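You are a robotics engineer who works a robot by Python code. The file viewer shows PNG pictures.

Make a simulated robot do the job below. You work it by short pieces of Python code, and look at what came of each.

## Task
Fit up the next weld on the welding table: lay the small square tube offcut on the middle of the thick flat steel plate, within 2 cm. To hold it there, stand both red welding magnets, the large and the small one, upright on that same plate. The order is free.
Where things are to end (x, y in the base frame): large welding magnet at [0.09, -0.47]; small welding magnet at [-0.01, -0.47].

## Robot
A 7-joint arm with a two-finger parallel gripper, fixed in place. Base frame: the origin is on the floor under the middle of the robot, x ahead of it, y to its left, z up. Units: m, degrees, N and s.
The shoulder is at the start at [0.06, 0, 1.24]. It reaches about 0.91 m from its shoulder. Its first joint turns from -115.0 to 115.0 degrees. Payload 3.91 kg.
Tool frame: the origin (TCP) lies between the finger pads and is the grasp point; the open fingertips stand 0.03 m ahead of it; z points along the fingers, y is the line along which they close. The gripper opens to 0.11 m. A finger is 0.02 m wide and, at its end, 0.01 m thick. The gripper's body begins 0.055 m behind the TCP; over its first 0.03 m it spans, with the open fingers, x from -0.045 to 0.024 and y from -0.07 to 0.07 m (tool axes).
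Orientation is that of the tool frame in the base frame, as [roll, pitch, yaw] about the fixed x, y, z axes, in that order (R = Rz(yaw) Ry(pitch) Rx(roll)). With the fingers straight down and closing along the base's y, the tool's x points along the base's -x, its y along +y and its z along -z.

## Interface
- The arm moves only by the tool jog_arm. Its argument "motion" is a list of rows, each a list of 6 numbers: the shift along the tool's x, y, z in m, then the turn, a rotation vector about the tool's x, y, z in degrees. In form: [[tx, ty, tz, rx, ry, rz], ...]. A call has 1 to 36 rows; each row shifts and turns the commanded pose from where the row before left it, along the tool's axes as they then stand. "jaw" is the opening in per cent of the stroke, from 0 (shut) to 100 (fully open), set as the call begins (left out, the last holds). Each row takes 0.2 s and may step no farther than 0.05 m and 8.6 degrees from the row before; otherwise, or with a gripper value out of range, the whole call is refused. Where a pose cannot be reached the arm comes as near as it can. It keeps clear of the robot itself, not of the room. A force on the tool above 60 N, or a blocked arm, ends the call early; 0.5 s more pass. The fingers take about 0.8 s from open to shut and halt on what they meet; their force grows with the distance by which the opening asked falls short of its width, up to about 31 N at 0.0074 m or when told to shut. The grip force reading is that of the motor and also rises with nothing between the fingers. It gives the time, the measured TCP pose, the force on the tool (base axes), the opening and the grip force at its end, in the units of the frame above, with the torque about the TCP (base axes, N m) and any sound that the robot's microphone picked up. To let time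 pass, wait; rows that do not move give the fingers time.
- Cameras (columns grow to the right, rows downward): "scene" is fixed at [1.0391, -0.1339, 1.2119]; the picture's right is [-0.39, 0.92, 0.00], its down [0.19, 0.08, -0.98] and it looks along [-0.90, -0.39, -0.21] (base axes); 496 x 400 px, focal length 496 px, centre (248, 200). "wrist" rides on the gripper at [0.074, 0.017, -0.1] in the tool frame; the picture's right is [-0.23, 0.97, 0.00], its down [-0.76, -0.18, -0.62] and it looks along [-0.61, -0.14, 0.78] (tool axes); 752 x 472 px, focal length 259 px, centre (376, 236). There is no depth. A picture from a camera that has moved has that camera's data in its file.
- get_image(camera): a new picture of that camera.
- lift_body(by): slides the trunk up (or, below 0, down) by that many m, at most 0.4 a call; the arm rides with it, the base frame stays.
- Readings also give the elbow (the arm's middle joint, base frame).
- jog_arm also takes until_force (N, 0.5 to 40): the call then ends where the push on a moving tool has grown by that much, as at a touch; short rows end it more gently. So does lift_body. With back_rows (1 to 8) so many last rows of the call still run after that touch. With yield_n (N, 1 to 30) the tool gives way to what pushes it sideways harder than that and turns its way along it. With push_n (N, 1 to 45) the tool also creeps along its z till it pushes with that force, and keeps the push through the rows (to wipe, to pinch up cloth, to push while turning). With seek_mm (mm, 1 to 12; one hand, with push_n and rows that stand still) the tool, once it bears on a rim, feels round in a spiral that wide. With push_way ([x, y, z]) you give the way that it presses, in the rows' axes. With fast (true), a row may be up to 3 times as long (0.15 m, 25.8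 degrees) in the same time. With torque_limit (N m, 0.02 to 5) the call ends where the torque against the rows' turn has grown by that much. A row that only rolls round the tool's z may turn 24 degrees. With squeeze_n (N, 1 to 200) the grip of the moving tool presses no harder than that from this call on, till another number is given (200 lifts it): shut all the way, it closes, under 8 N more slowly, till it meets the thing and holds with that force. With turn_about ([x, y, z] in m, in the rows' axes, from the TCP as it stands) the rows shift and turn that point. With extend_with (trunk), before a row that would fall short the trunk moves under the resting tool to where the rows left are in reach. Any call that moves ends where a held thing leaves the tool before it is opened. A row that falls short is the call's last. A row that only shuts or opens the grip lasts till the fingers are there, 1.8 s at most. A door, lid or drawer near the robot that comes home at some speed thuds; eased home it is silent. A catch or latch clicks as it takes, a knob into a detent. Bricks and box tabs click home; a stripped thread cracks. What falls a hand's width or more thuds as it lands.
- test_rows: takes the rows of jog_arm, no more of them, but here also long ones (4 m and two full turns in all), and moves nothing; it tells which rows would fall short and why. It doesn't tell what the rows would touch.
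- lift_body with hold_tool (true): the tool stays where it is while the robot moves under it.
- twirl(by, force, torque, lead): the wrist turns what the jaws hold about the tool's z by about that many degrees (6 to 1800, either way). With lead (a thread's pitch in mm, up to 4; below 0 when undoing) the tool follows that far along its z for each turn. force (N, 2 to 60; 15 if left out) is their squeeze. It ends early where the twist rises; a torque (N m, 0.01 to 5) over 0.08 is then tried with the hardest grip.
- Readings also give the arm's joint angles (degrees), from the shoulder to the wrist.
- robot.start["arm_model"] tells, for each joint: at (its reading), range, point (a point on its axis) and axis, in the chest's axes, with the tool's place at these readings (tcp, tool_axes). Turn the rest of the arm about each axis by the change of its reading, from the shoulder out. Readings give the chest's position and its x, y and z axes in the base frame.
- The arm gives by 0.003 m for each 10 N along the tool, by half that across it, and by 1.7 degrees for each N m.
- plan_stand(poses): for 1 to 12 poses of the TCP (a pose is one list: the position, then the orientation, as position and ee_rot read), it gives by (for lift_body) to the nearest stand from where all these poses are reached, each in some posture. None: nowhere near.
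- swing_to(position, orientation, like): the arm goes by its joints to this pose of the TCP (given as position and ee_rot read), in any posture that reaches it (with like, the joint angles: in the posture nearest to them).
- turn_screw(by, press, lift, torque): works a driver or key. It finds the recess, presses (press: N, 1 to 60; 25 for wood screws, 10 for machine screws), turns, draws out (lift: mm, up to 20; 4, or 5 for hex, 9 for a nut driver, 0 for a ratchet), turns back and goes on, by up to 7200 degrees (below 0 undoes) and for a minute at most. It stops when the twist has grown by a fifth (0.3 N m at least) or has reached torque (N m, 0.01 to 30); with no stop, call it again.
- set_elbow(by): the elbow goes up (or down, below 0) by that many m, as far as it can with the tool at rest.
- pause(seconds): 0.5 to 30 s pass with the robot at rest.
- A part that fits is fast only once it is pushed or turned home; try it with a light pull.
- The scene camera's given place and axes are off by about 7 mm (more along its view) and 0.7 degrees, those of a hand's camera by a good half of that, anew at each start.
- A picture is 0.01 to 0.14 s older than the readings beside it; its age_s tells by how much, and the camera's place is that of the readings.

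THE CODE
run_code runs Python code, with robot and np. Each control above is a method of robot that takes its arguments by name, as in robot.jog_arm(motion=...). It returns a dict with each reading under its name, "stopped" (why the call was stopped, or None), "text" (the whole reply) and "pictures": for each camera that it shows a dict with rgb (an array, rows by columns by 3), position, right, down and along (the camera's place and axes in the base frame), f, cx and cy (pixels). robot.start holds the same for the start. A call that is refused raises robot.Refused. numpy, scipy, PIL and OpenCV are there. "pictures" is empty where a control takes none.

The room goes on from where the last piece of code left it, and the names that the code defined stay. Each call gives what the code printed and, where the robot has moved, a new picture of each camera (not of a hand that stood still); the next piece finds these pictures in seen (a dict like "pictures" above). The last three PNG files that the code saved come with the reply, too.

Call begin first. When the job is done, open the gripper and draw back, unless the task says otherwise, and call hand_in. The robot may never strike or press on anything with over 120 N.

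Request:
begin()

```text
The code runs in /workdir/runs/start0.
t: 0.0
position: [0.4479, -0.1467, 1.1806]
ee_rot: [180.0, 0.0, -179.9]
ft_force: [0.1, 0.0, 0.1]
ft_torque: [0.01, 0.02, -0.01]
width: 0.1102
finger_force: 0.0
joint angles: [14.3, 21.3, -8.0, 116.1, 4.3, 42.8, -25.0]
elbow: [0.2314, -0.0516, 1.5878]
trunk travel left (down, up): [-0.825, 0.165]
chest position: [-0.0, -0.0003, 1.2386]
chest axes: [[1.0, 0.0, -0.0002], [0.0, 1.0, 0.0], [0.0002, 0.0, 1.0]]
at 0 s; pictures: scene, wrist
```

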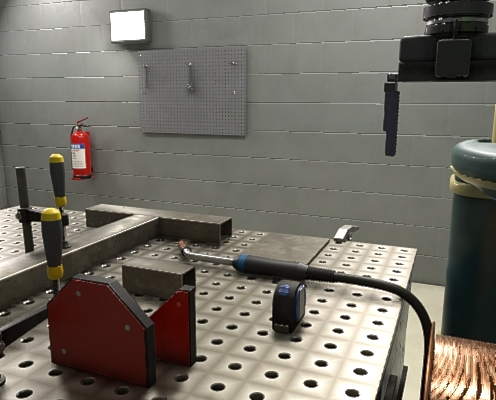

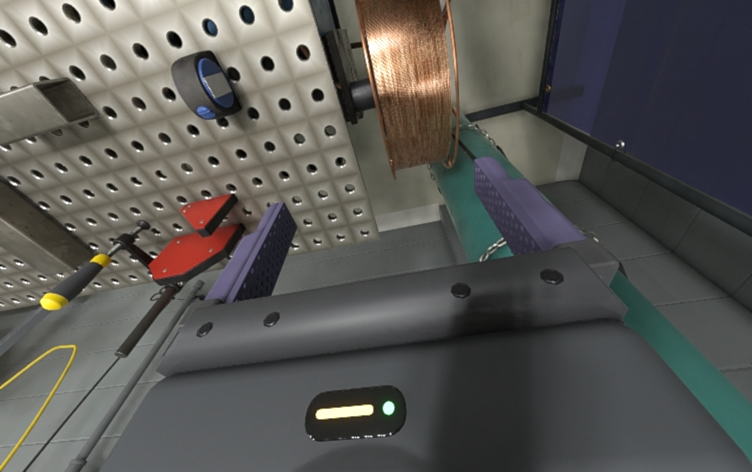

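```python
from PIL import Image
import cv2
s=robot.start
for k,v in s.items():
    if k!='pictures': print(k,v)
for c,p in s['pictures'].items():
    print(c,{k:v for k,v in p.items() if k!='rgb'})
Image.fromarray(s['pictures']['scene']['rgb']).resize((1488,1200),Image.LANCZOS).save('s.png')
Image.fromarray(s['pictures']['wrist']['rgb']).resize((1504,944),Image.LANCZOS).save('w.png')
```

```text
stopped None
text t: 0.0
position: [0.4479, -0.1467, 1.1806]
ee_rot: [180.0, 0.0, -179.9]
ft_force: [0.1, 0.0, 0.1]
ft_torque: [0.01, 0.02, -0.01]
width: 0.1102
finger_force: 0.0
joint angles: [14.3, 21.3, -8.0, 116.1, 4.3, 42.8, -25.0]
elbow: [0.2314, -0.0516, 1.5878]
trunk travel left (down, up): [-0.825, 0.165]
chest position: [-0.0, -0.0003, 1.2386]
chest axes: [[1.0, 0.0, -0.0002], [0.0, 1.0, 0.0], [0.0002, 0.0, 1.0]]
t 0.0
position [0.4479, -0.1467, 1.1806]
ee_rot [180.0, 0.0, -179.9]
ft_force [0.1, 0.0, 0.1]
ft_torque [0.01, 0.02, -0.01]
width 0.1102
finger_force 0.0
joint angles [14.3, 21.3, -8.0, 116.1, 4.3, 42.8, -25.0]
elbow [0.2314, -0.0516, 1.5878]
trunk travel left (down, up) [-0.825, 0.165]
chest position [-0.0, -0.0003, 1.2386]
chest axes [[1.0, 0.0, -0.0002], [0.0, 1.0, 0.0], [0.0002, 0.0, 1.0]]
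arm_model {'at': [14.32, 21.35, -8.04, 116.12, 4.3, 42.8, -24.95], 'range': [[-112.0, 112.0], [-18.0, 155.0], [-147.0, 147.0], [2.0, 147.0], [-164.0, 164.0], [-115.0, 115.0], [-172.0, 172.0]], 'point': [[0.0598, 0.0, -0.0998], [0.0598, 0.0, 0.0002], [0.1009, -0.0105, 0.1088], [0.229, -0.0486, 0.3486], [0.3165, -0.0863, 0.3009], [0.447, -0.147, 0.1455], [0.447, -0.147, 0.0755]], 'axis': [[0.0002, 0.0, -1.0], [0.2474, 0.9689, 0.0], [0.3525, -0.09, 0.9315], [0.3711, 0.9272, -0.0508], [0.6161, -0.2868, -0.7336], [0.4221, 0.9065, 0.0001], [0.0002, 0.0, -1.0]], 'slides': [False, False, False, False, False, False, False], 'tcp': [0.447, -0.147, -0.0595], 'tool_axes': [[-1.0, 0.0002, -0.0002], [0.0002, 1.0, 0.0], [0.0002, 0.0, -1.0]]}
scene {'position': array([ 1.0391, -0.1339,  1.2119]), 'right': array([-0.3937,  0.9193,  0.    ]), 'down': array([ 0.1913,  0.0819, -0.9781]), 'along': array([-0.8991, -0.385 , -0.2081]), 'f': 495.7, 'cx': 248.0, 'cy': 200.0, 'age_s': 0.045}
wrist {'position': array([ 0.374 , -0.1301,  1.2794]), 'right': array([ 2.277e-01,  9.737e-01, -2.000e-04]), 'down': array([ 0.7615, -0.178 ,  0.6233]), 'along': array([ 0.6068, -0.1421, -0.7821]), 'f': 259.3, 'cx': 376.0, 'cy': 236.0, 'age_s': 0.042}
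at 0 s; pictures: s.png, w.png
```

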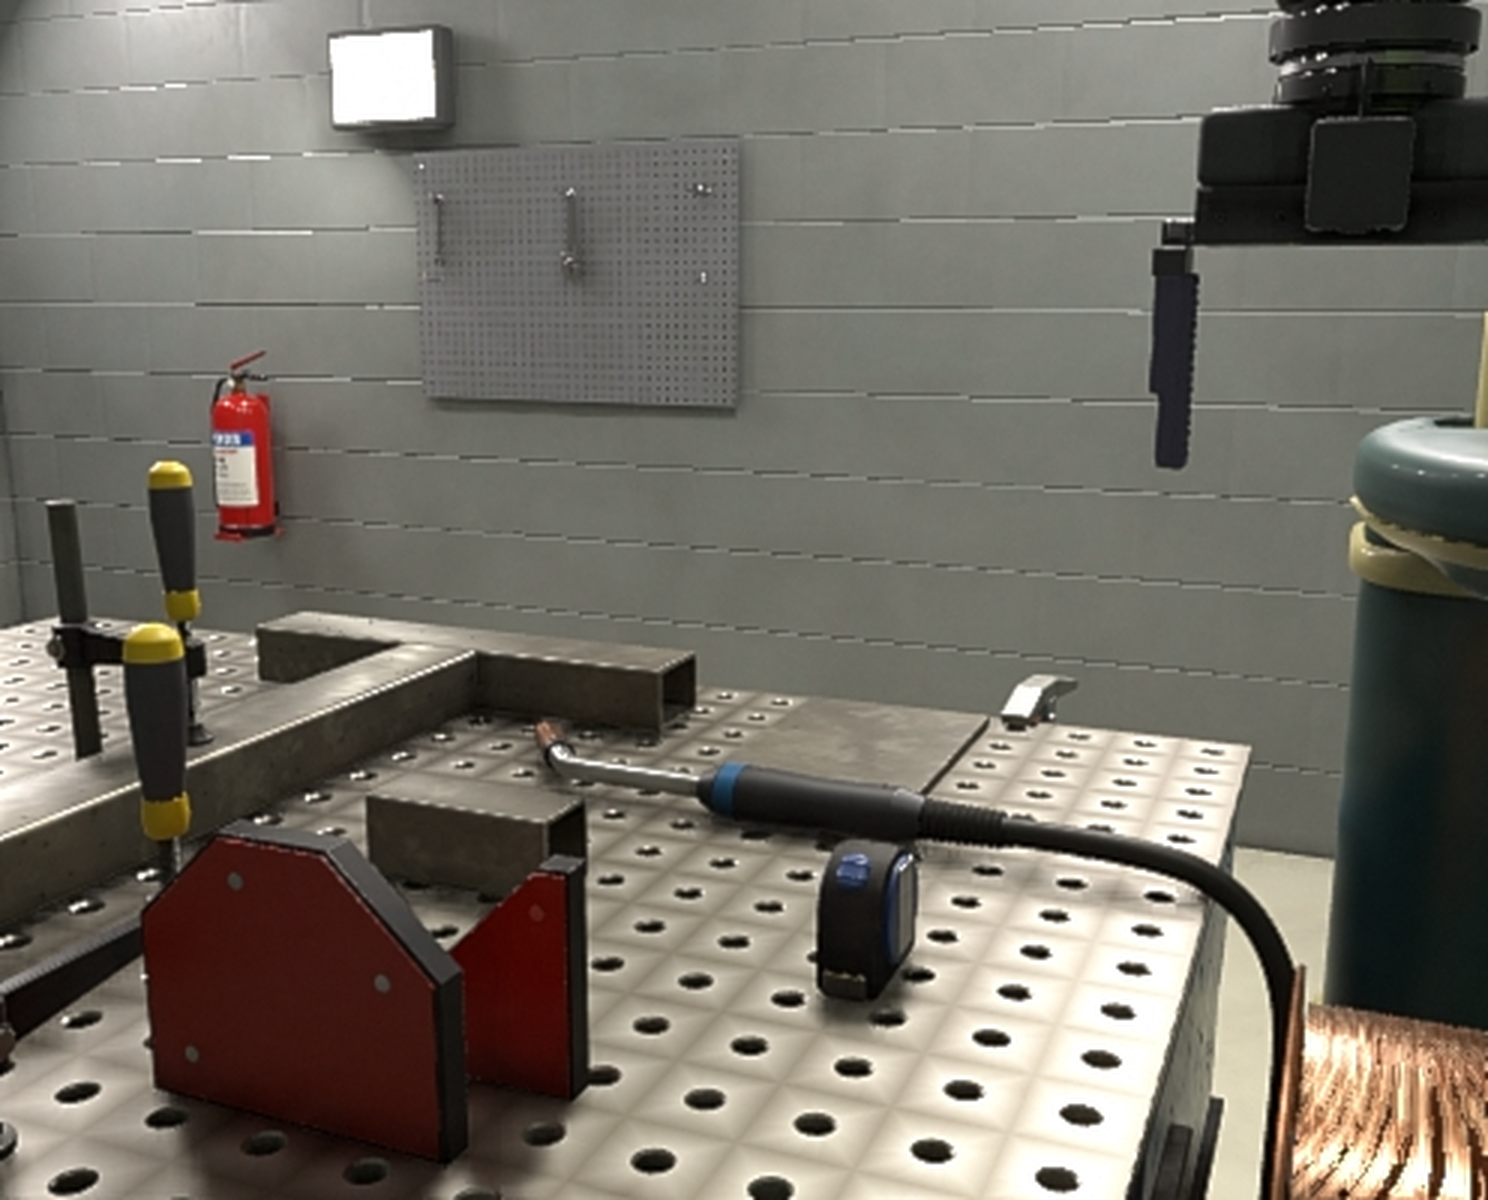

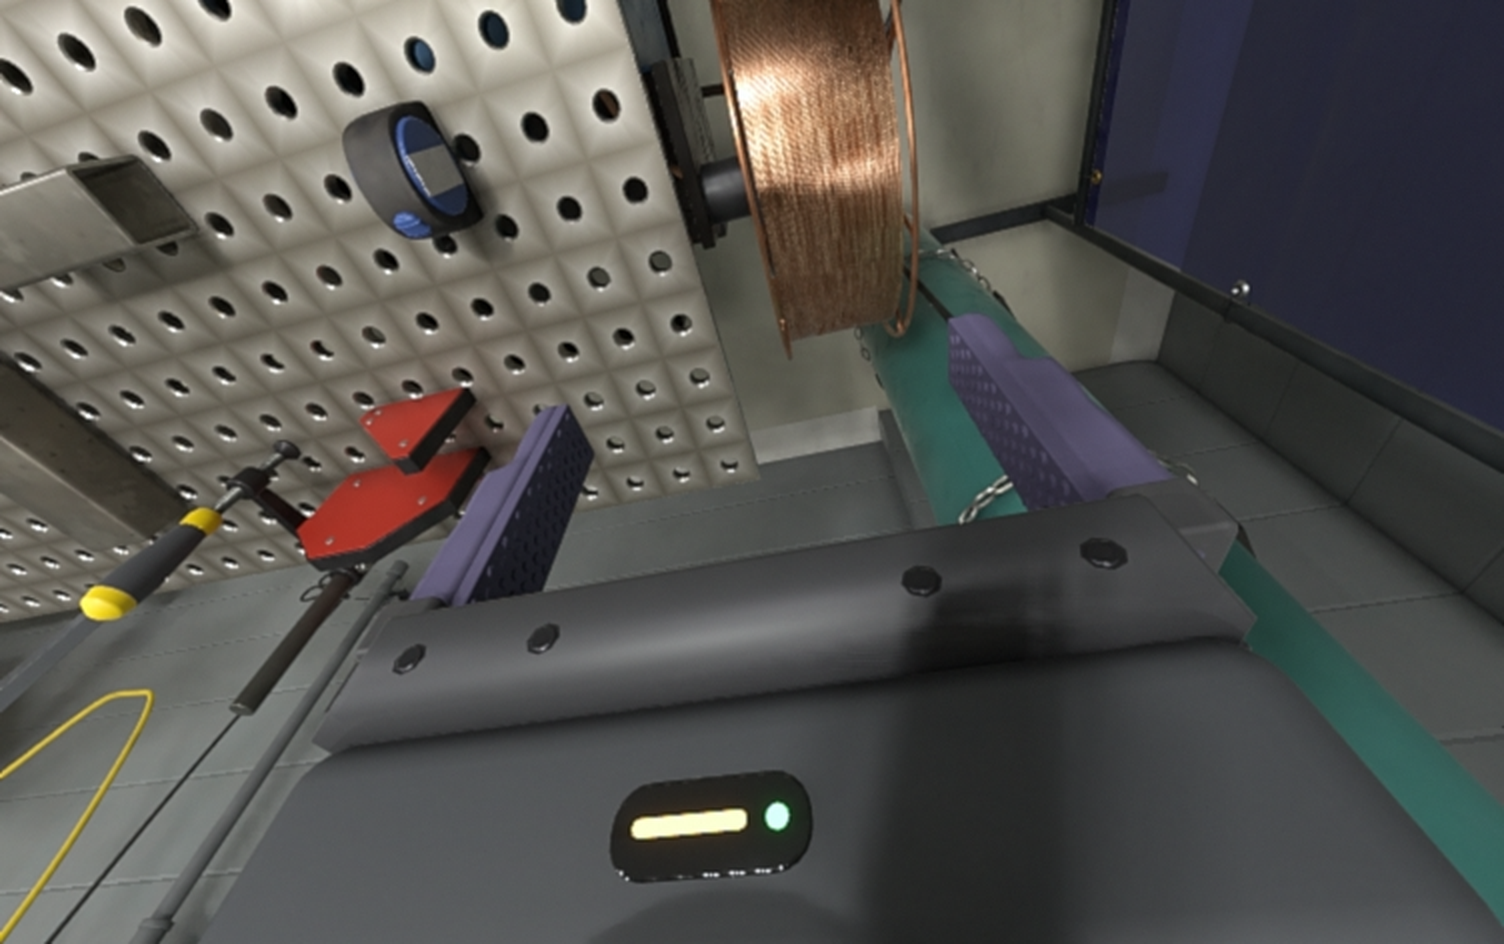

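```python
from scipy.spatial.transform import Rotation as Rot
np.set_printoptions(precision=4,suppress=True)
def ray(p,u,v):
    d=np.array(p['along'])+np.array(p['right'])*(u-p['cx'])/p['f']+np.array(p['down'])*(v-p['cy'])/p['f']
    return np.array(p['position']),d/np.linalg.norm(d)
def tri(*obs):
    A=np.zeros((3,3));b=np.zeros(3);rs=[]
    for p,u,v in obs:
        o,d=ray(p,u,v);M=np.eye(3)-np.outer(d,d);A+=M;b+=M@o;rs.append((o,M))
    x=np.linalg.solve(A,b)
    return x,[round(float(np.linalg.norm(M@(x-o))),4) for o,M in rs]
def onz(p,u,v,z):
    o,d=ray(p,u,v);return o+d*(z-o[2])/d[2]
def proj(p,x):
    x=np.array(x)-p['position'];z=x@p['along']
    return np.array([p['cx']+p['f']*(x@p['right'])/z,p['cy']+p['f']*(x@p['down'])/z])
S0=s['pictures']['scene'];W0=s['pictures']['wrist']
print('small top',tri((S0,562/3,862/3),(W0,408/2,466/2)))
print('small base',tri((S0,580/3,1095/3),(W0,470/2,395/2)))
print('large base',tri((S0,455/3,1158/3),(W0,484/2,453/2)))
print('clamp handle',tri((S0,153/3,630/3),(W0,103/2,606/2)))
print('tube top near',tri((S0,549/3,822/3),(W0,135/2,245/2)))
print('tube top far',tri((S0,584/3,802/3),(W0,72/2,172/2)))
```

```text
small top (array([ 0.543 , -0.4272,  0.981 ]), [0.0001, 0.0001])
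small base (array([ 0.5429, -0.4232,  0.8787]), [0.002, 0.002])
large base (array([ 0.6027, -0.4454,  0.8788]), [0.0021, 0.0021])
clamp handle (array([ 0.5558, -0.6234,  1.0623]), [0.0006, 0.0006])
tube top near (array([ 0.3747, -0.5358,  0.9263]), [0.0024, 0.0024])
tube top far (array([ 0.3328, -0.5372,  0.9234]), [0.0019, 0.0019])
at 0 s; pictures: none, as the robot has not moved
```

```python
cur=dict(s)
def RM(e): return Rot.from_euler('xyz',e,degrees=True).as_matrix()
def EU(R): return Rot.from_matrix(R).as_euler('xyz',degrees=True)
def pose(): return np.array(cur['position']),RM(cur['ee_rot'])
def upd(r,show=True):
    global cur
    cur=r
    if show: print({k:r.get(k) for k in ['t','position','ee_rot','ft_force','ft_torque','width','finger_force','joint angles','elbow','stopped']}, [l for l in r['text'].split('\n') if 'sound' in l.lower() or 'short' in l.lower() or 'heard' in l.lower()])
    return r
def rows_to(p1,R1,step=0.03,ang=6,p0=None,R0=None,n=None):
    if p0 is None: p0,R0=pose()
    p1=np.array(p1,float)
    rv=Rot.from_matrix(R0.T@R1).as_rotvec()
    if n is None: n=max(1,int(np.ceil(max(np.linalg.norm(p1-p0)/step,np.degrees(np.linalg.norm(rv))/ang))))
    rows=[];R=R0.copy();dR=Rot.from_rotvec(rv/n).as_matrix()
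    for i in range(n):
        rows.append(list(map(float,R.T@((p1-p0)/n)))+list(map(float,np.degrees(rv/n))))
        R=R@dR
    return rows
def go(p1,R1=None,step=0.03,ang=6,show=True,**kw):
    if R1 is None: R1=pose()[1]
    rows=rows_to(p1,R1,step,ang)
    r=None
    for i in range(0,len(rows),36):
        r=robot.jog_arm(motion=rows[i:i+36],**kw); upd(r,show and (i+36>=len(rows) or r['stopped']))
        if r['stopped']: break
    return r
def test(p1,R1):
    r=robot.test_rows(motion=rows_to(p1,R1,0.05,8)[:36]); print(r['text'])
def Rd(yaw,tilt=0):
    # fingers down; yaw = heading of the tool's -x (where the camera looks); tilt turns the fingers toward tool +x
    return Rot.from_euler('z',yaw,degrees=True).as_matrix()@np.diag([-1.,1,-1])@Rot.from_euler('y',tilt,degrees=True).as_matrix()
def snap(c='wrist'):
    r=robot.get_image(camera=c); return r['pictures'][c]
def save(p,name,box=None,k=2):
    im=Image.fromarray(p['rgb'])
    if box: im=im.crop(box)
    im.resize((int(im.width*k),int(im.height*k)),Image.LANCZOS).save(name)
test([0.45,-0.42,1.22],Rd(0,15))
r=go([0.45,-0.42,1.22],Rd(0,15))
print(r['text'])
W1=snap();save(W1,'w.png')
```

```text
every row is in reach
{'t': 2.5, 'position': [0.4481, -0.4209, 1.2186], 'ee_rot': [179.9, -15.2, -179.8], 'ft_force': [0.1, -0.1, -0.1], 'ft_torque': [0.0, 0.0, 0.01], 'width': 0.1102, 'finger_force': 0.0, 'joint angles': [37.2, 46.0, -13.1, 63.9, -1.6, 81.3, -47.0], 'elbow': [0.2999, -0.1877, 1.4807], 'stopped': None} []
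t: 2.5
position: [0.4481, -0.4209, 1.2186]
ee_rot: [179.9, -15.2, -179.8]
ft_force: [0.1, -0.1, -0.1]
ft_torque: [0.0, 0.0, 0.01]
width: 0.1102
finger_force: 0.0
joint angles: [37.2, 46.0, -13.1, 63.9, -1.6, 81.3, -47.0]
elbow: [0.2999, -0.1877, 1.4807]
joints allow a turn about the tool's z of: [250.0, -140.0]
trunk travel left (down, up): [-0.825, 0.165]
chest position: [0.0003, -0.0003, 1.2386]
chest axes: [[1.0, 0.0, -0.0004], [0.0, 1.0, 0.0], [0.0004, 0.0, 1.0]]
at 2 s; pictures: scene, wrist, w.png
```

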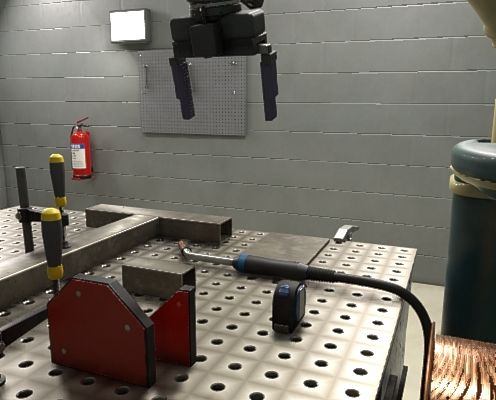

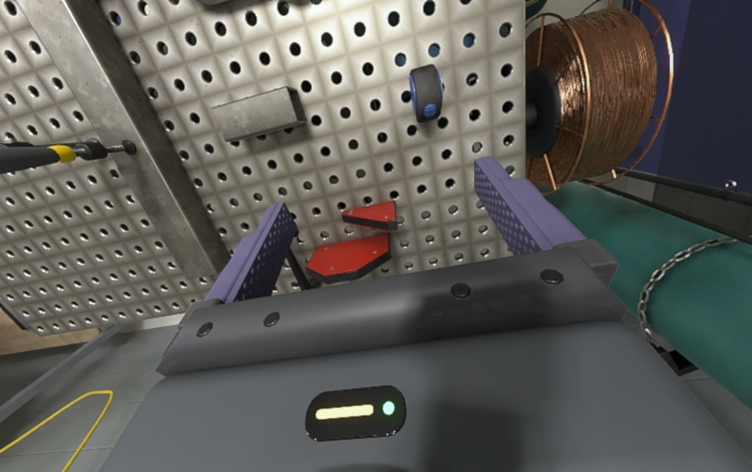

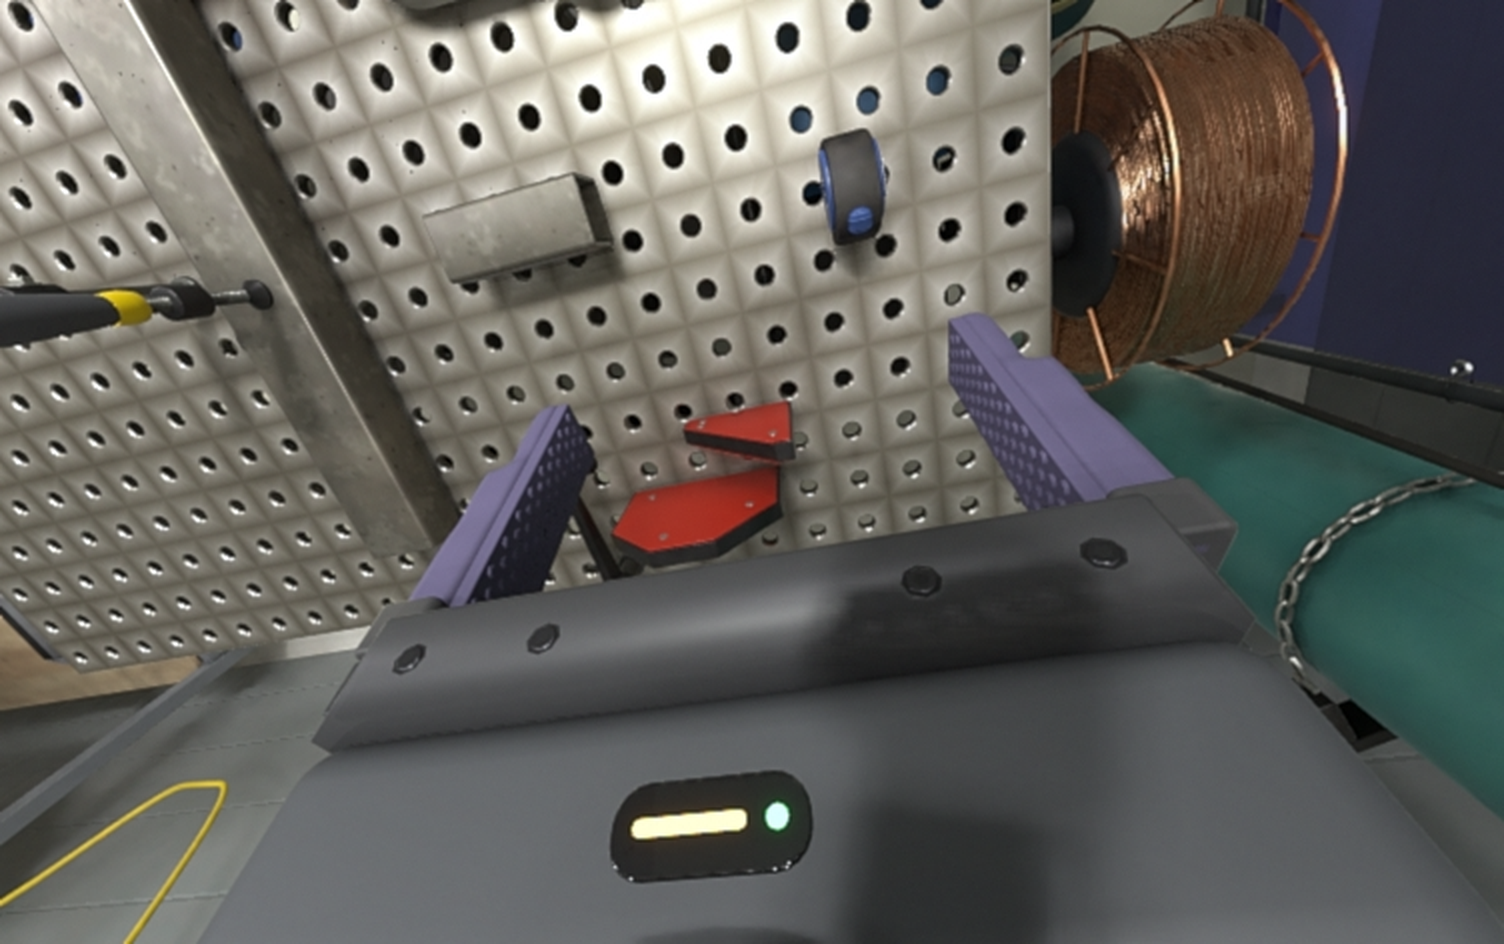

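```python
test([0.25,-0.52,1.20],Rd(-60,15))
r=go([0.25,-0.52,1.20],Rd(-60,15))
W2=snap();save(W2,'w2.png')
test([0.05,-0.53,1.15],Rd(-90,15))
r=go([0.05,-0.53,1.15],Rd(-90,15))
W3=snap();save(W3,'w3.png')
```

```text
every row is in reach
{'t': 5.2, 'position': [0.253, -0.5162, 1.2001], 'ee_rot': [179.9, -14.7, 119.7], 'ft_force': [0.3, 0.2, 0.8], 'ft_torque': [-0.02, 0.01, 0.03], 'width': 0.1102, 'finger_force': 0.0, 'joint angles': [56.5, 47.1, -24.1, 68.3, 13.8, 82.2, -19.0], 'elbow': [0.2145, -0.2647, 1.482], 'stopped': None} []
every row is in reach
{'t': 7.1, 'position': [0.0489, -0.5307, 1.1461], 'ee_rot': [-179.9, -15.1, 90.1], 'ft_force': [0.7, 0.0, -0.3], 'ft_torque': [-0.03, 0.03, 0.01], 'width': 0.1102, 'finger_force': 0.1, 'joint angles': [74.0, 49.1, -30.8, 77.8, 21.2, 74.6, -17.3], 'elbow': [0.1269, -0.3098, 1.4706], 'stopped': None} []
at 7 s; pictures: scene, wrist, w2.png, w3.png
```

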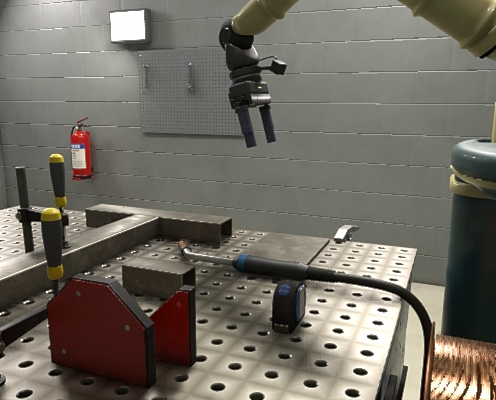

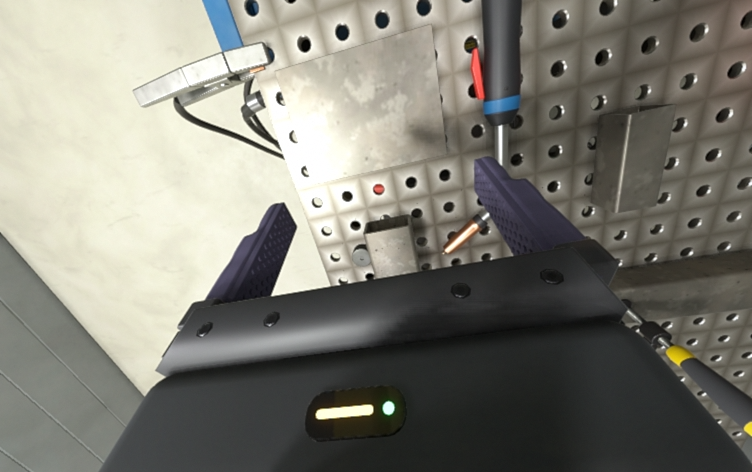

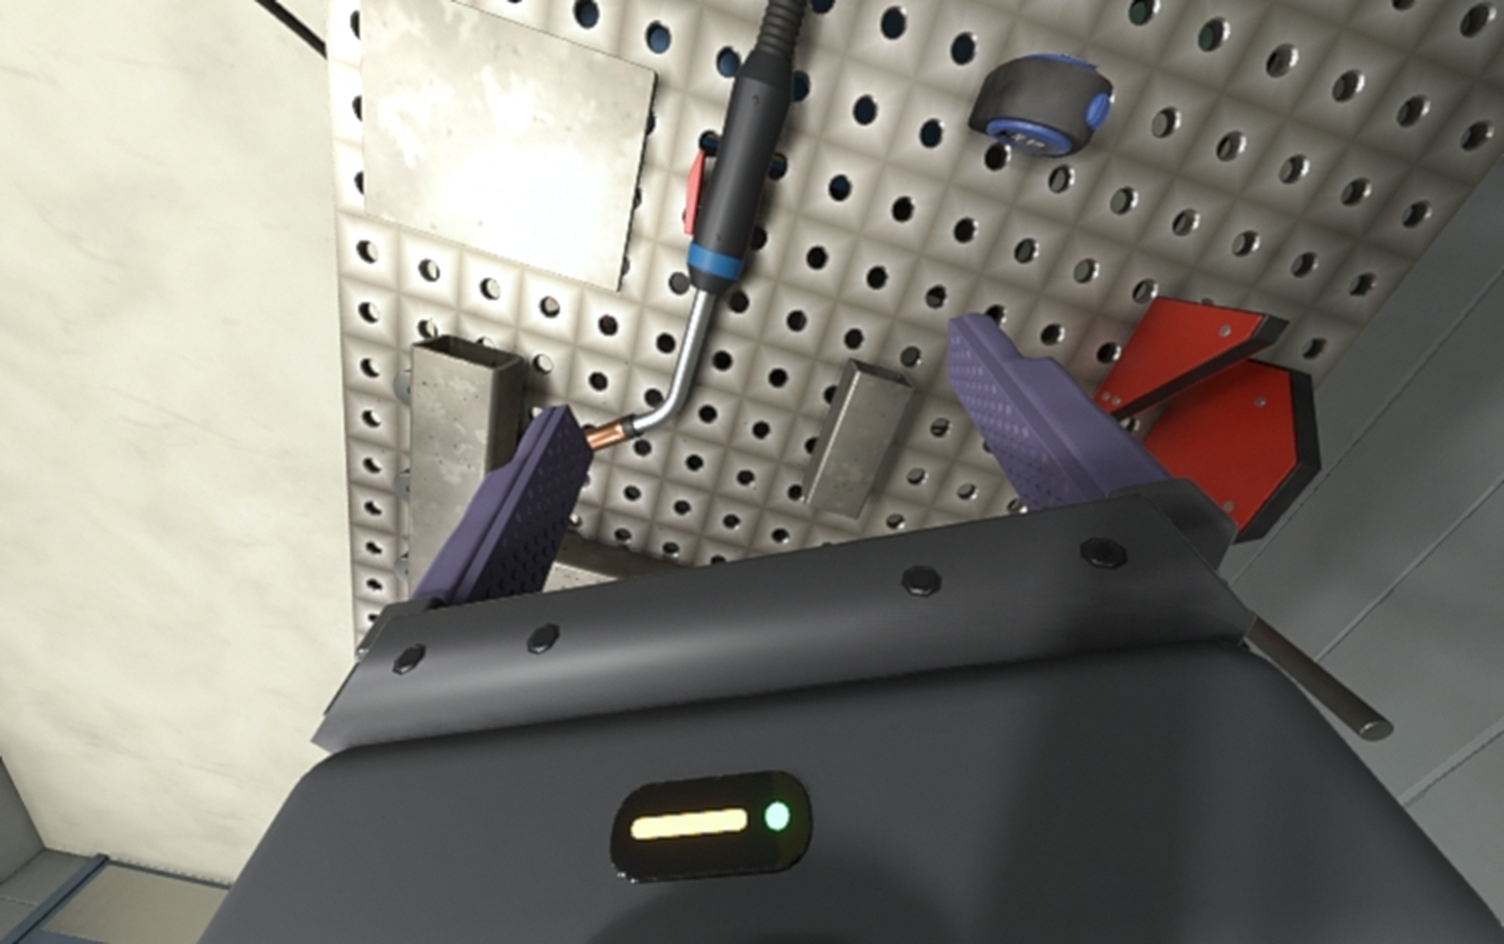

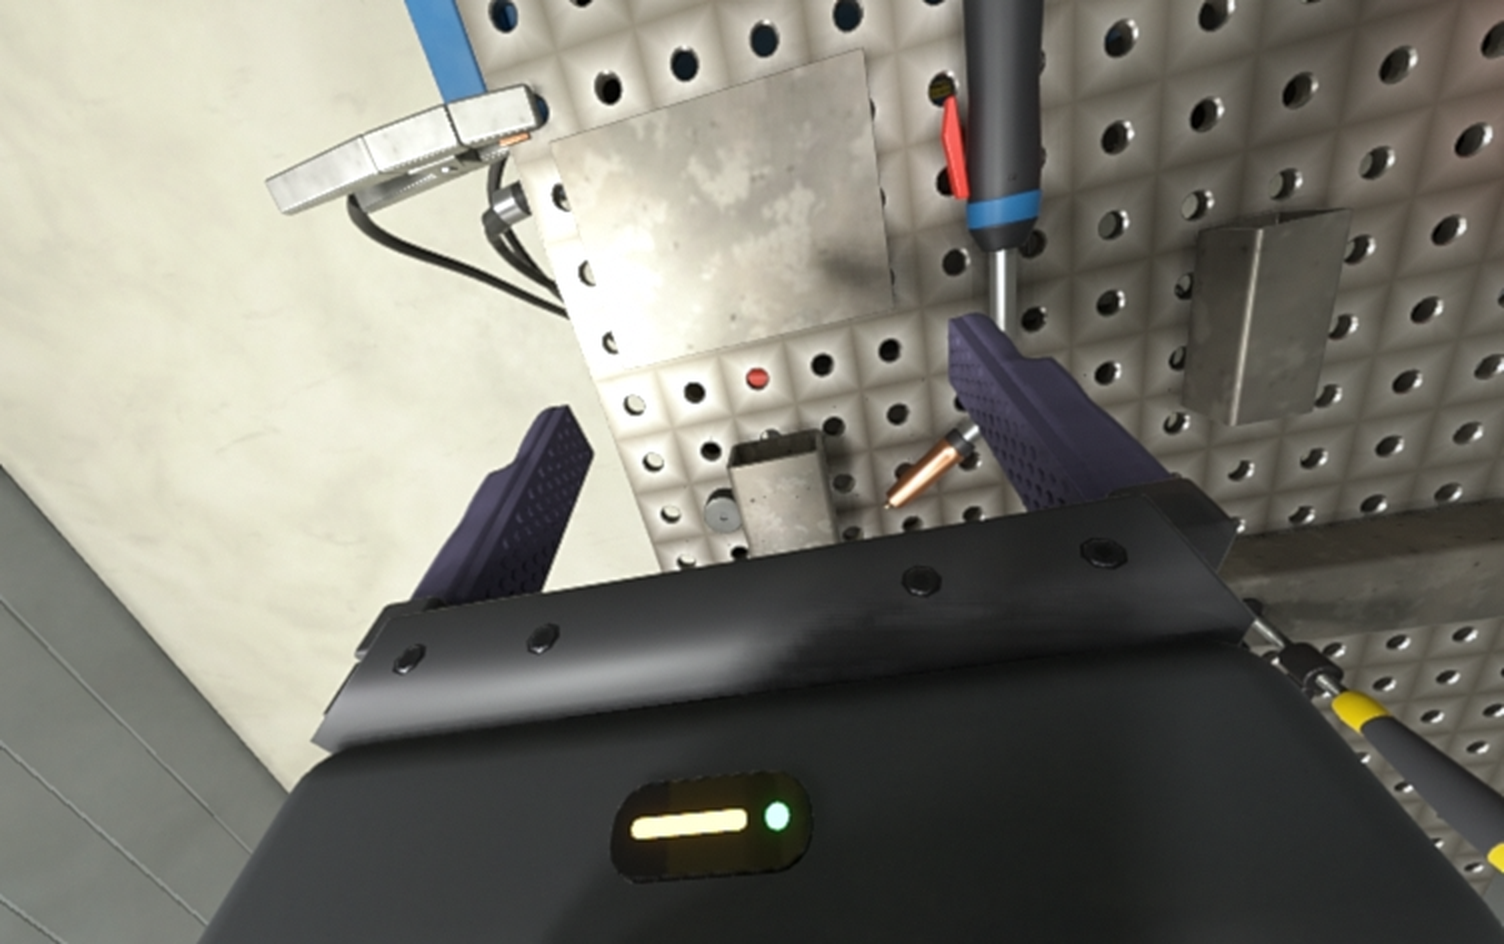

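```python
def T(*o): return tri(*[(p,u/2,v/2) for p,u,v in o])
print('plate +x+y',T((W2,656,72),(W3,862,48)))
print('plate +x-y',T((W2,618,291),(W3,895,309)))
print('plate -x-y',T((W2,364,213),(W3,622,372)))
for uv in [(862,48),(895,309),(622,372),(551,143)]: print(onz(W3,uv[0]/2,uv[1]/2,0.886))
print('tube')
print(T((W1,575,174),(W2,857,360),(W3,1260,228)))
print(T((W1,596,249),(W2,914,385),(W3,1352,209)))
print(T((W1,424,215),(W2,812,508),(W3,1232,424)))
print(T((W1,453,283),(W2,858,518),(W3,1312,411)))
print('holes')
print(T((W2,549,306),(W3,822,364)),T((W2,608,325),(W3,889,350)),T((W2,490,288),(W3,757,378)))
```

```text
plate +x+y (array([ 0.1295, -0.394 ,  0.8813]), [0.0012, 0.0012])
plate +x-y (array([ 0.1316, -0.5434,  0.8821]), [0.0002, 0.0002])
plate -x-y (array([-0.0721, -0.5465,  0.8796]), [0.0002, 0.0002])
[ 0.1285 -0.3939  0.886 ]
[ 0.1309 -0.5425  0.886 ]
[-0.0698 -0.5453  0.886 ]
[-0.0681 -0.3962  0.886 ]
tube
(array([ 0.3261, -0.5352,  0.9243]), [0.0042, 0.0047, 0.0005])
(array([ 0.3751, -0.5384,  0.9204]), [0.0042, 0.0029, 0.0015])
(array([ 0.3298, -0.6565,  0.9254]), [0.0029, 0.0047, 0.0041])
(array([ 0.3752, -0.6568,  0.9227]), [0.0027, 0.0007, 0.0021])
holes
(array([ 0.0763, -0.573 ,  0.8745]), [0.0008, 0.0008]) (array([ 0.1259, -0.5736,  0.8721]), [0.001, 0.001]) (array([ 0.0265, -0.5737,  0.8738]), [0.0009, 0.0009])
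at 7 s; pictures: none, as the robot has not moved
```

```python
r=go([0.35,-0.58,1.13],Rd(-90,10))
r=robot.pause(seconds=0.5);upd(r)
W4=snap();save(W4,'w4.png')
test([0.57,-0.48,1.15],Rd(-90,10))
r=go([0.45,-0.50,1.16],Rd(-90,10))
r=go([0.57,-0.48,1.15],Rd(-90,10))
r=robot.pause(seconds=0.5);upd(r)
W5=snap();save(W5,'w5.png')
```

```text
{'t': 9.8, 'position': [0.3506, -0.581, 1.1339], 'ee_rot': [-179.9, -10.3, 90.0], 'ft_force': [0.9, 0.9, 0.5], 'ft_torque': [-0.03, 0.04, 0.02], 'width': 0.1102, 'finger_force': 0.0, 'joint angles': [57.9, 67.3, -25.4, 36.5, 26.7, 89.2, 16.9], 'elbow': [0.2452, -0.3236, 1.3596], 'stopped': None} []
{'t': 10.3, 'position': [0.3502, -0.5809, 1.1338], 'ee_rot': [179.9, -10.3, 90.0], 'ft_force': [0.0, 0.0, 0.4], 'ft_torque': [0.01, -0.03, 0.0], 'width': 0.1102, 'finger_force': 0.1, 'joint angles': [57.9, 67.2, -25.3, 36.7, 26.7, 89.0, 16.7], 'elbow': [0.2452, -0.3236, 1.3596], 'stopped': None} []
would fall short: row 4, 5 (row 4: the arm is stretched; short by 0.047 m and 0.0 degrees; no clear posture reaches the last pose from here; it does with the tool turned by [-21.0, -21.0, -4.0] degrees about the base axes; with extend_with the robot looks for a place from which the rows are in reach)
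{'t': 11.8, 'position': [0.4483, -0.497, 1.1618], 'ee_rot': [179.8, -9.6, 90.0], 'ft_force': [1.2, 0.6, 0.7], 'ft_torque': [-0.03, -0.05, -0.03], 'width': 0.1102, 'finger_force': 0.0, 'joint angles': [43.8, 59.9, -27.8, 48.8, 28.9, 84.5, 24.3], 'elbow': [0.305, -0.2582, 1.406], 'stopped': None} []
{'t': 12.9, 'position': [0.5131, -0.4904, 1.1523], 'ee_rot': [-179.6, -10.0, 90.0], 'ft_force': [-0.8, -0.9, 0.7], 'ft_torque': [0.0, 0.02, -0.02], 'width': 0.1102, 'finger_force': 0.0, 'joint angles': [47.3, 77.1, -27.3, 8.6, 32.8, 103.1, 39.7], 'elbow': [0.3081, -0.2955, 1.2937], 'stopped': None} ['out of reach, approached as far as the arm can: row 3 (row 3: the arm is stretched; short by 0.007 m and 0.0 degrees)']
{'t': 13.4, 'position': [0.5139, -0.4907, 1.1525], 'ee_rot': [-179.7, -10.1, 90.0], 'ft_force': [-0.4, 0.0, -0.6], 'ft_torque': [0.0, 0.02, -0.02], 'width': 0.1102, 'finger_force': 0.1, 'joint angles': [47.3, 77.1, -27.2, 8.7, 32.8, 103.0, 39.7], 'elbow': [0.3081, -0.2955, 1.2937], 'stopped': None} []
at 13 s; pictures: scene, wrist, w4.png, w5.png
```

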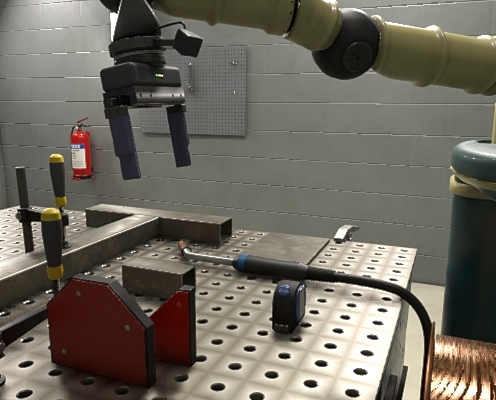

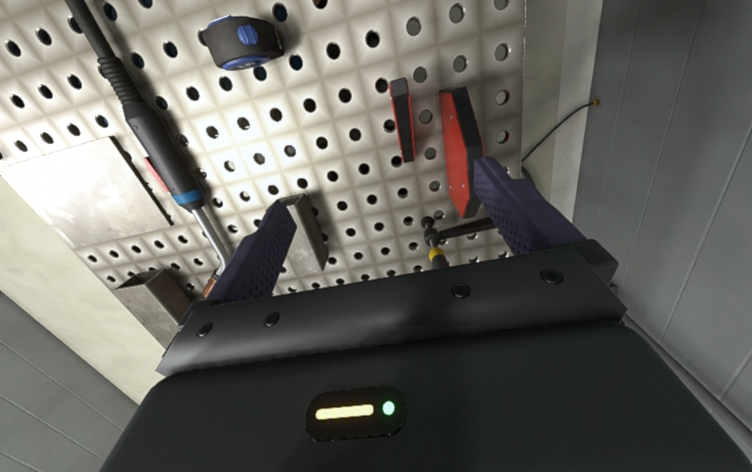

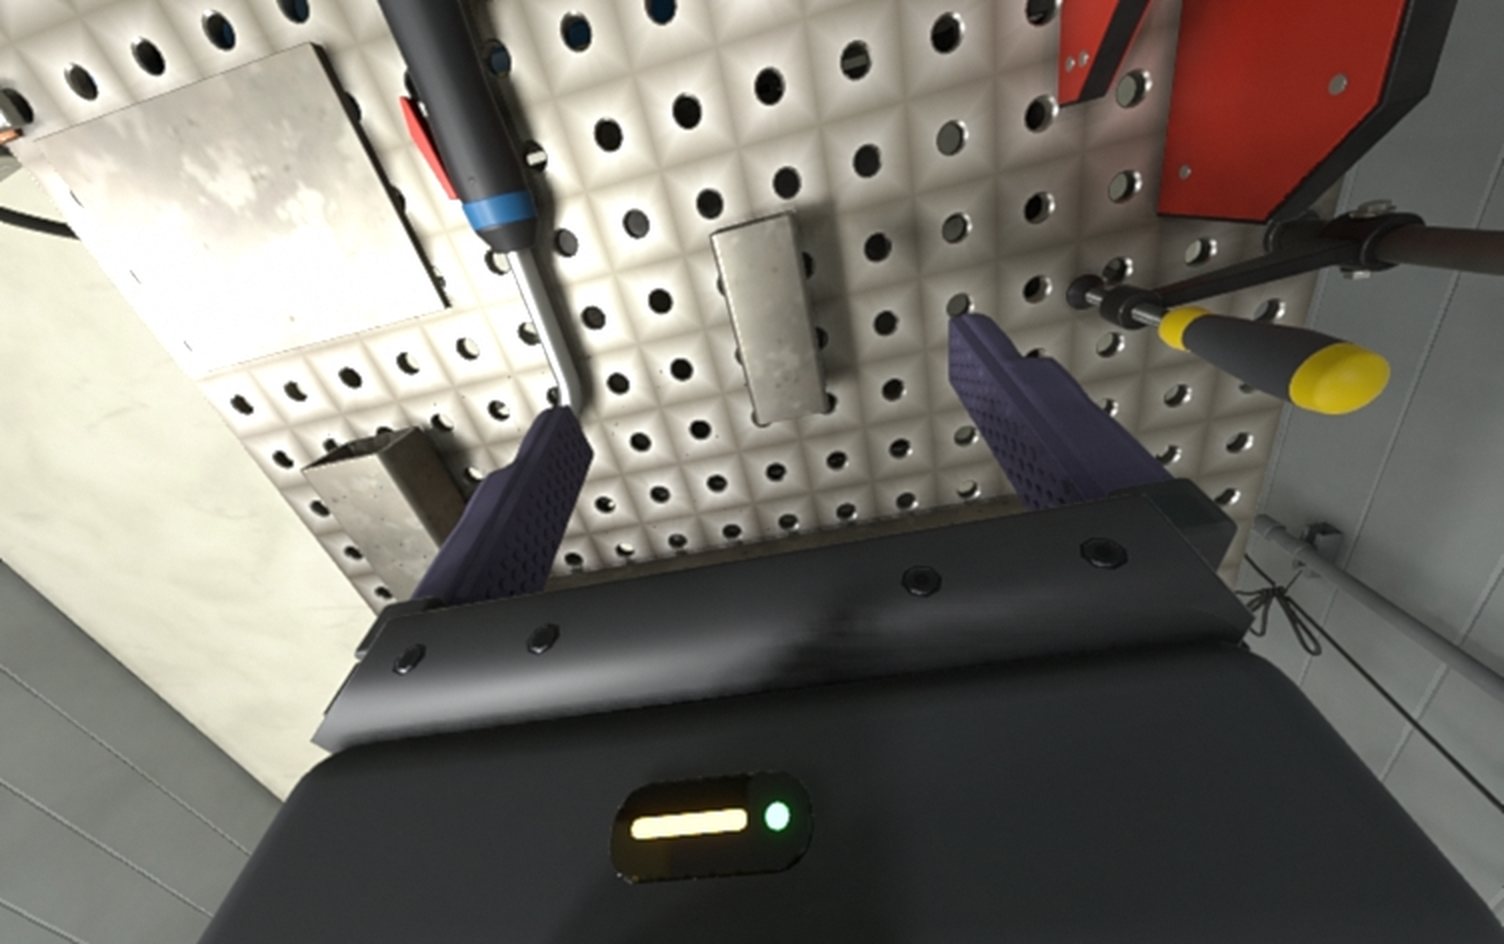

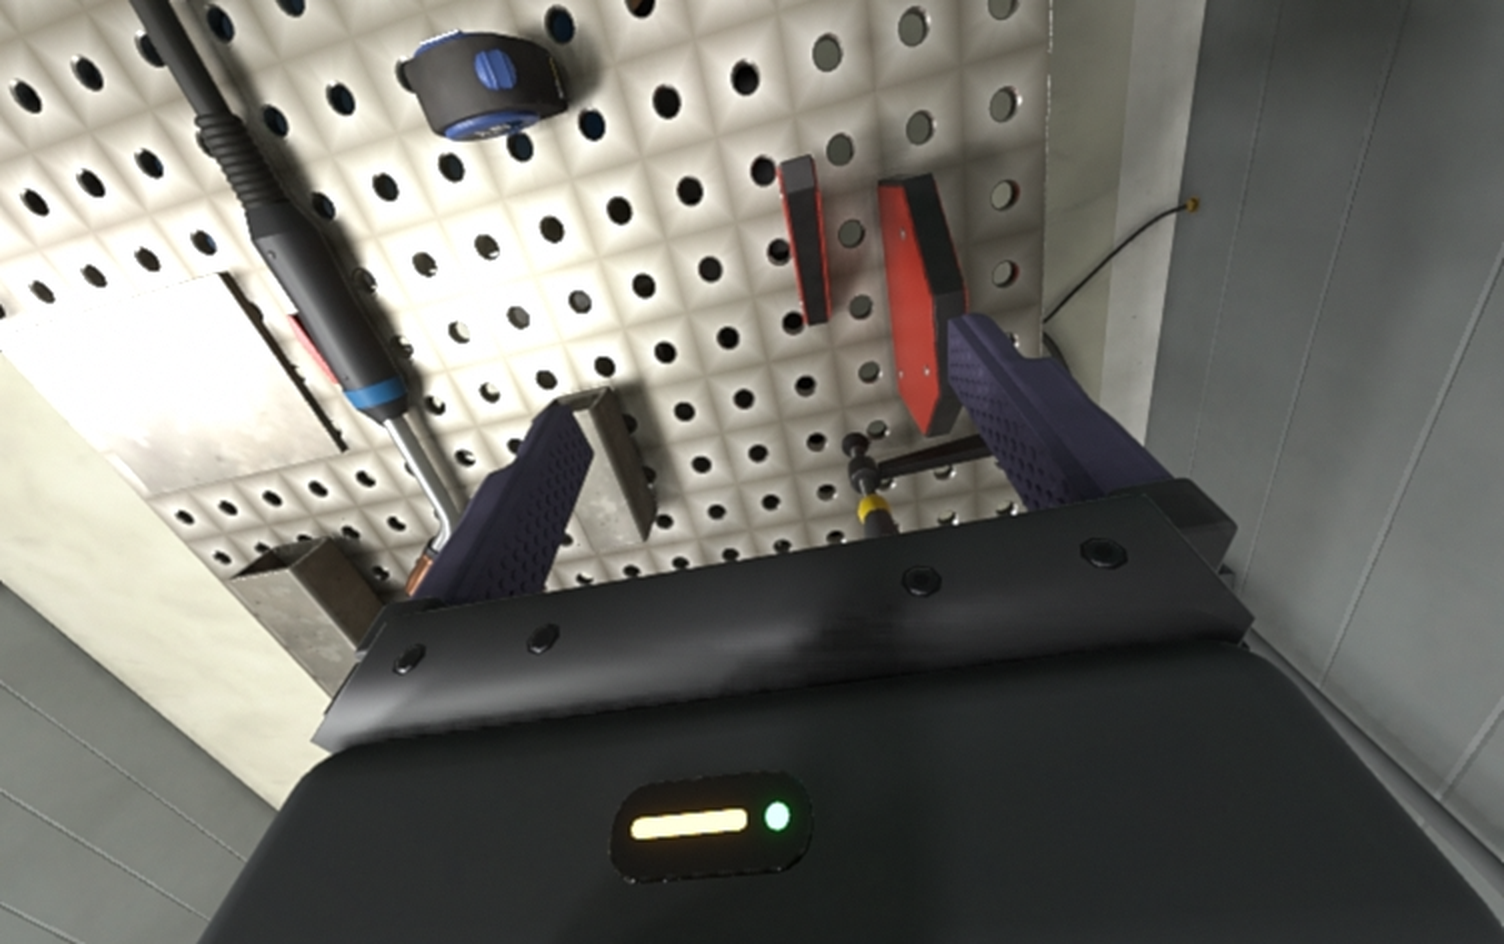

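```python
from scipy.optimize import least_squares
def holes(p):
    g=cv2.cvtColor(p['rgb'],cv2.COLOR_RGB2GRAY)
    g4=cv2.resize(g,None,fx=4,fy=4,interpolation=cv2.INTER_CUBIC).astype(np.float32)
    bg=cv2.medianBlur(g,31); bg4=cv2.resize(bg,None,fx=4,fy=4).astype(np.float32)
    m=((g4<0.55*bg4)&(bg4>90)).astype(np.uint8)
    cs,_=cv2.findContours(m,cv2.RETR_EXTERNAL,cv2.CHAIN_APPROX_NONE)
    out=[]
    for c in cs:
        if len(c)<40: continue
        pts=(c[:,0,:]+0.5)/4
        if pts[:,1].min()<1 or pts[:,0].min()<1 or pts[:,0].max()>751: continue
        P=np.array([onz(p,u,v,0.874)[:2] for u,v in pts[::2]])
        A=np.c_[2*P,np.ones(len(P))];sol=np.linalg.lstsq(A,(P**2).sum(1),rcond=None)[0]
        rr=np.sqrt(sol[2]+sol[:2]@sol[:2]);e=np.std(np.linalg.norm(P-sol[:2],axis=1)-rr)
        if 0.0068<rr<0.0092 and e<0.00045:
            out.append((*proj(p,[sol[0],sol[1],0.874]),sol[0],sol[1],rr))
    return np.array(out)
Ws=[W0,W1,W2,W3,W4,W5]
H=[holes(p) for p in Ws]
for h in H: print(len(h), np.median((h[:,2]-0.026+0.025)%0.05-0.025), np.median((h[:,3]+0.573+0.025)%0.05-0.025), np.median(h[:,4]))
def corr(p,x):
    Rc=np.c_[p['right'],p['down'],p['along']]
    R2=Rc@Rot.from_rotvec(x[3:6]).as_matrix()
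    q=dict(p);q['position']=p['position']+Rc@x[:3];q['right'],q['down'],q['along']=R2.T
    return q
def res(x):
    r=[]
    c,sn=np.cos(x[9]),np.sin(x[9])
    for p,h in zip(Ws,H):
        q=corr(p,x)
        for u,v,X,Y,_ in h:
            i=round((X-0.026)/0.05);j=round((Y+0.573)/0.05)
            G=[x[6]+0.05*(c*i-sn*j),x[7]+0.05*(sn*i+c*j),x[8]]
            r+=list(proj(q,G)-[u,v])
    return np.r_[r,x[:3]/0.004*0.5,x[3:6]/0.007*0.5]
sol=least_squares(res,np.r_[np.zeros(6),0.026,-0.573,0.874,0],loss='soft_l1',f_scale=0.5)
X=sol.x;print(X,np.degrees(X[3:6]),np.std(sol.fun))
```

```text
11 -0.0001011566141334505 -0.0031986729960121404 0.00785568605319343
37 -0.0018220574795462727 -0.0026579705051480926 0.007651911643520915
21 0.0001007106319463949 -0.0009600858568507772 0.007502240481251448
11 -0.0001045767428548075 -0.00017304841407332627 0.007598846766881102
26 -0.0003901328638881846 -0.0009256179446621993 0.007860252029914559
38 -0.00016257394930632718 -0.0036263396720270374 0.007735715410222202
[-0.0015 -0.0007  0.0024 -0.0027 -0.0043  0.0142  0.0242 -0.5743  0.8709
 -0.0059] [-0.1549 -0.2462  0.8144] 0.49712306086278163
at 13 s; pictures: none, as the robot has not moved
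```

```python
C=[corr(p,X) for p in Ws]
def grid(p,box,k,name):
    im=np.array(Image.fromarray(p['rgb']).crop(box).resize(((box[2]-box[0])*k,(box[3]-box[1])*k),Image.BICUBIC))
    im=(255*(im/255.)**0.7).astype(np.uint8).copy()
    for u in range((box[0]+9)//10*10,box[2],10):
        cv2.line(im,((u-box[0])*k,0),((u-box[0])*k,8),(0,255,0),1);cv2.putText(im,str(u),((u-box[0])*k-12,22),0,0.4,(0,255,0),1)
    for v in range((box[1]+9)//10*10,box[3],10):
        cv2.line(im,(0,(v-box[1])*k),(8,(v-box[1])*k),(0,255,0),1);cv2.putText(im,str(v),(10,(v-box[1])*k+4),0,0.4,(0,255,0),1)
    Image.fromarray(im).save(name)
grid(W5,(370,65,510,230),7,'a.png');grid(W1,(290,190,410,290),9,'b.png');grid(S0,(40,260,210,400),7,'c.png')
def T(*o): return tri(*[(C[i],u/2,v/2) for i,u,v in o])
print('plate +x+y',T((2,656,72),(3,862,48),(4,311,42),(5,219,273)))
print('plate +x-y',T((2,618,291),(3,895,309),(4,444,308),(5,341,451)))
print('plate -x-y',T((2,364,213),(3,622,372)))
print('plate -x+y',T((4,33,141),(3,551,143)))
print('tube')
print(T((1,575,174),(2,857,360),(3,1260,228),(4,711,235)))
print(T((1,596,249),(2,914,385),(3,1352,209),(4,793,211)))
print(T((1,424,215),(2,812,508),(3,1232,424),(4,757,423)))
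print(T((1,453,283),(2,858,518),(3,1312,411),(4,827,412)))
```

```text
plate +x+y (array([ 0.1301, -0.3951,  0.8796]), [0.0011, 0.0009, 0.0018, 0.0009])
plate +x-y (array([ 0.1297, -0.5434,  0.8809]), [0.001, 0.0019, 0.0016, 0.001])
plate -x-y (array([-0.0756, -0.5454,  0.8736]), [0.0008, 0.0008])
plate -x+y (array([-0.0679, -0.3942,  0.8833]), [0.0015, 0.0015])
tube
(array([ 0.3259, -0.5391,  0.9185]), [0.0015, 0.005, 0.0024, 0.0011])
(array([ 0.3744, -0.5415,  0.9164]), [0.0027, 0.0022, 0.0014, 0.0022])
(array([ 0.3264, -0.6593,  0.9223]), [0.0015, 0.0056, 0.0026, 0.0021])
(array([ 0.3726, -0.6616,  0.9186]), [0.0004, 0.0007, 0.0002, 0.0008])
at 13 s; pictures: a.png, b.png, c.png
```

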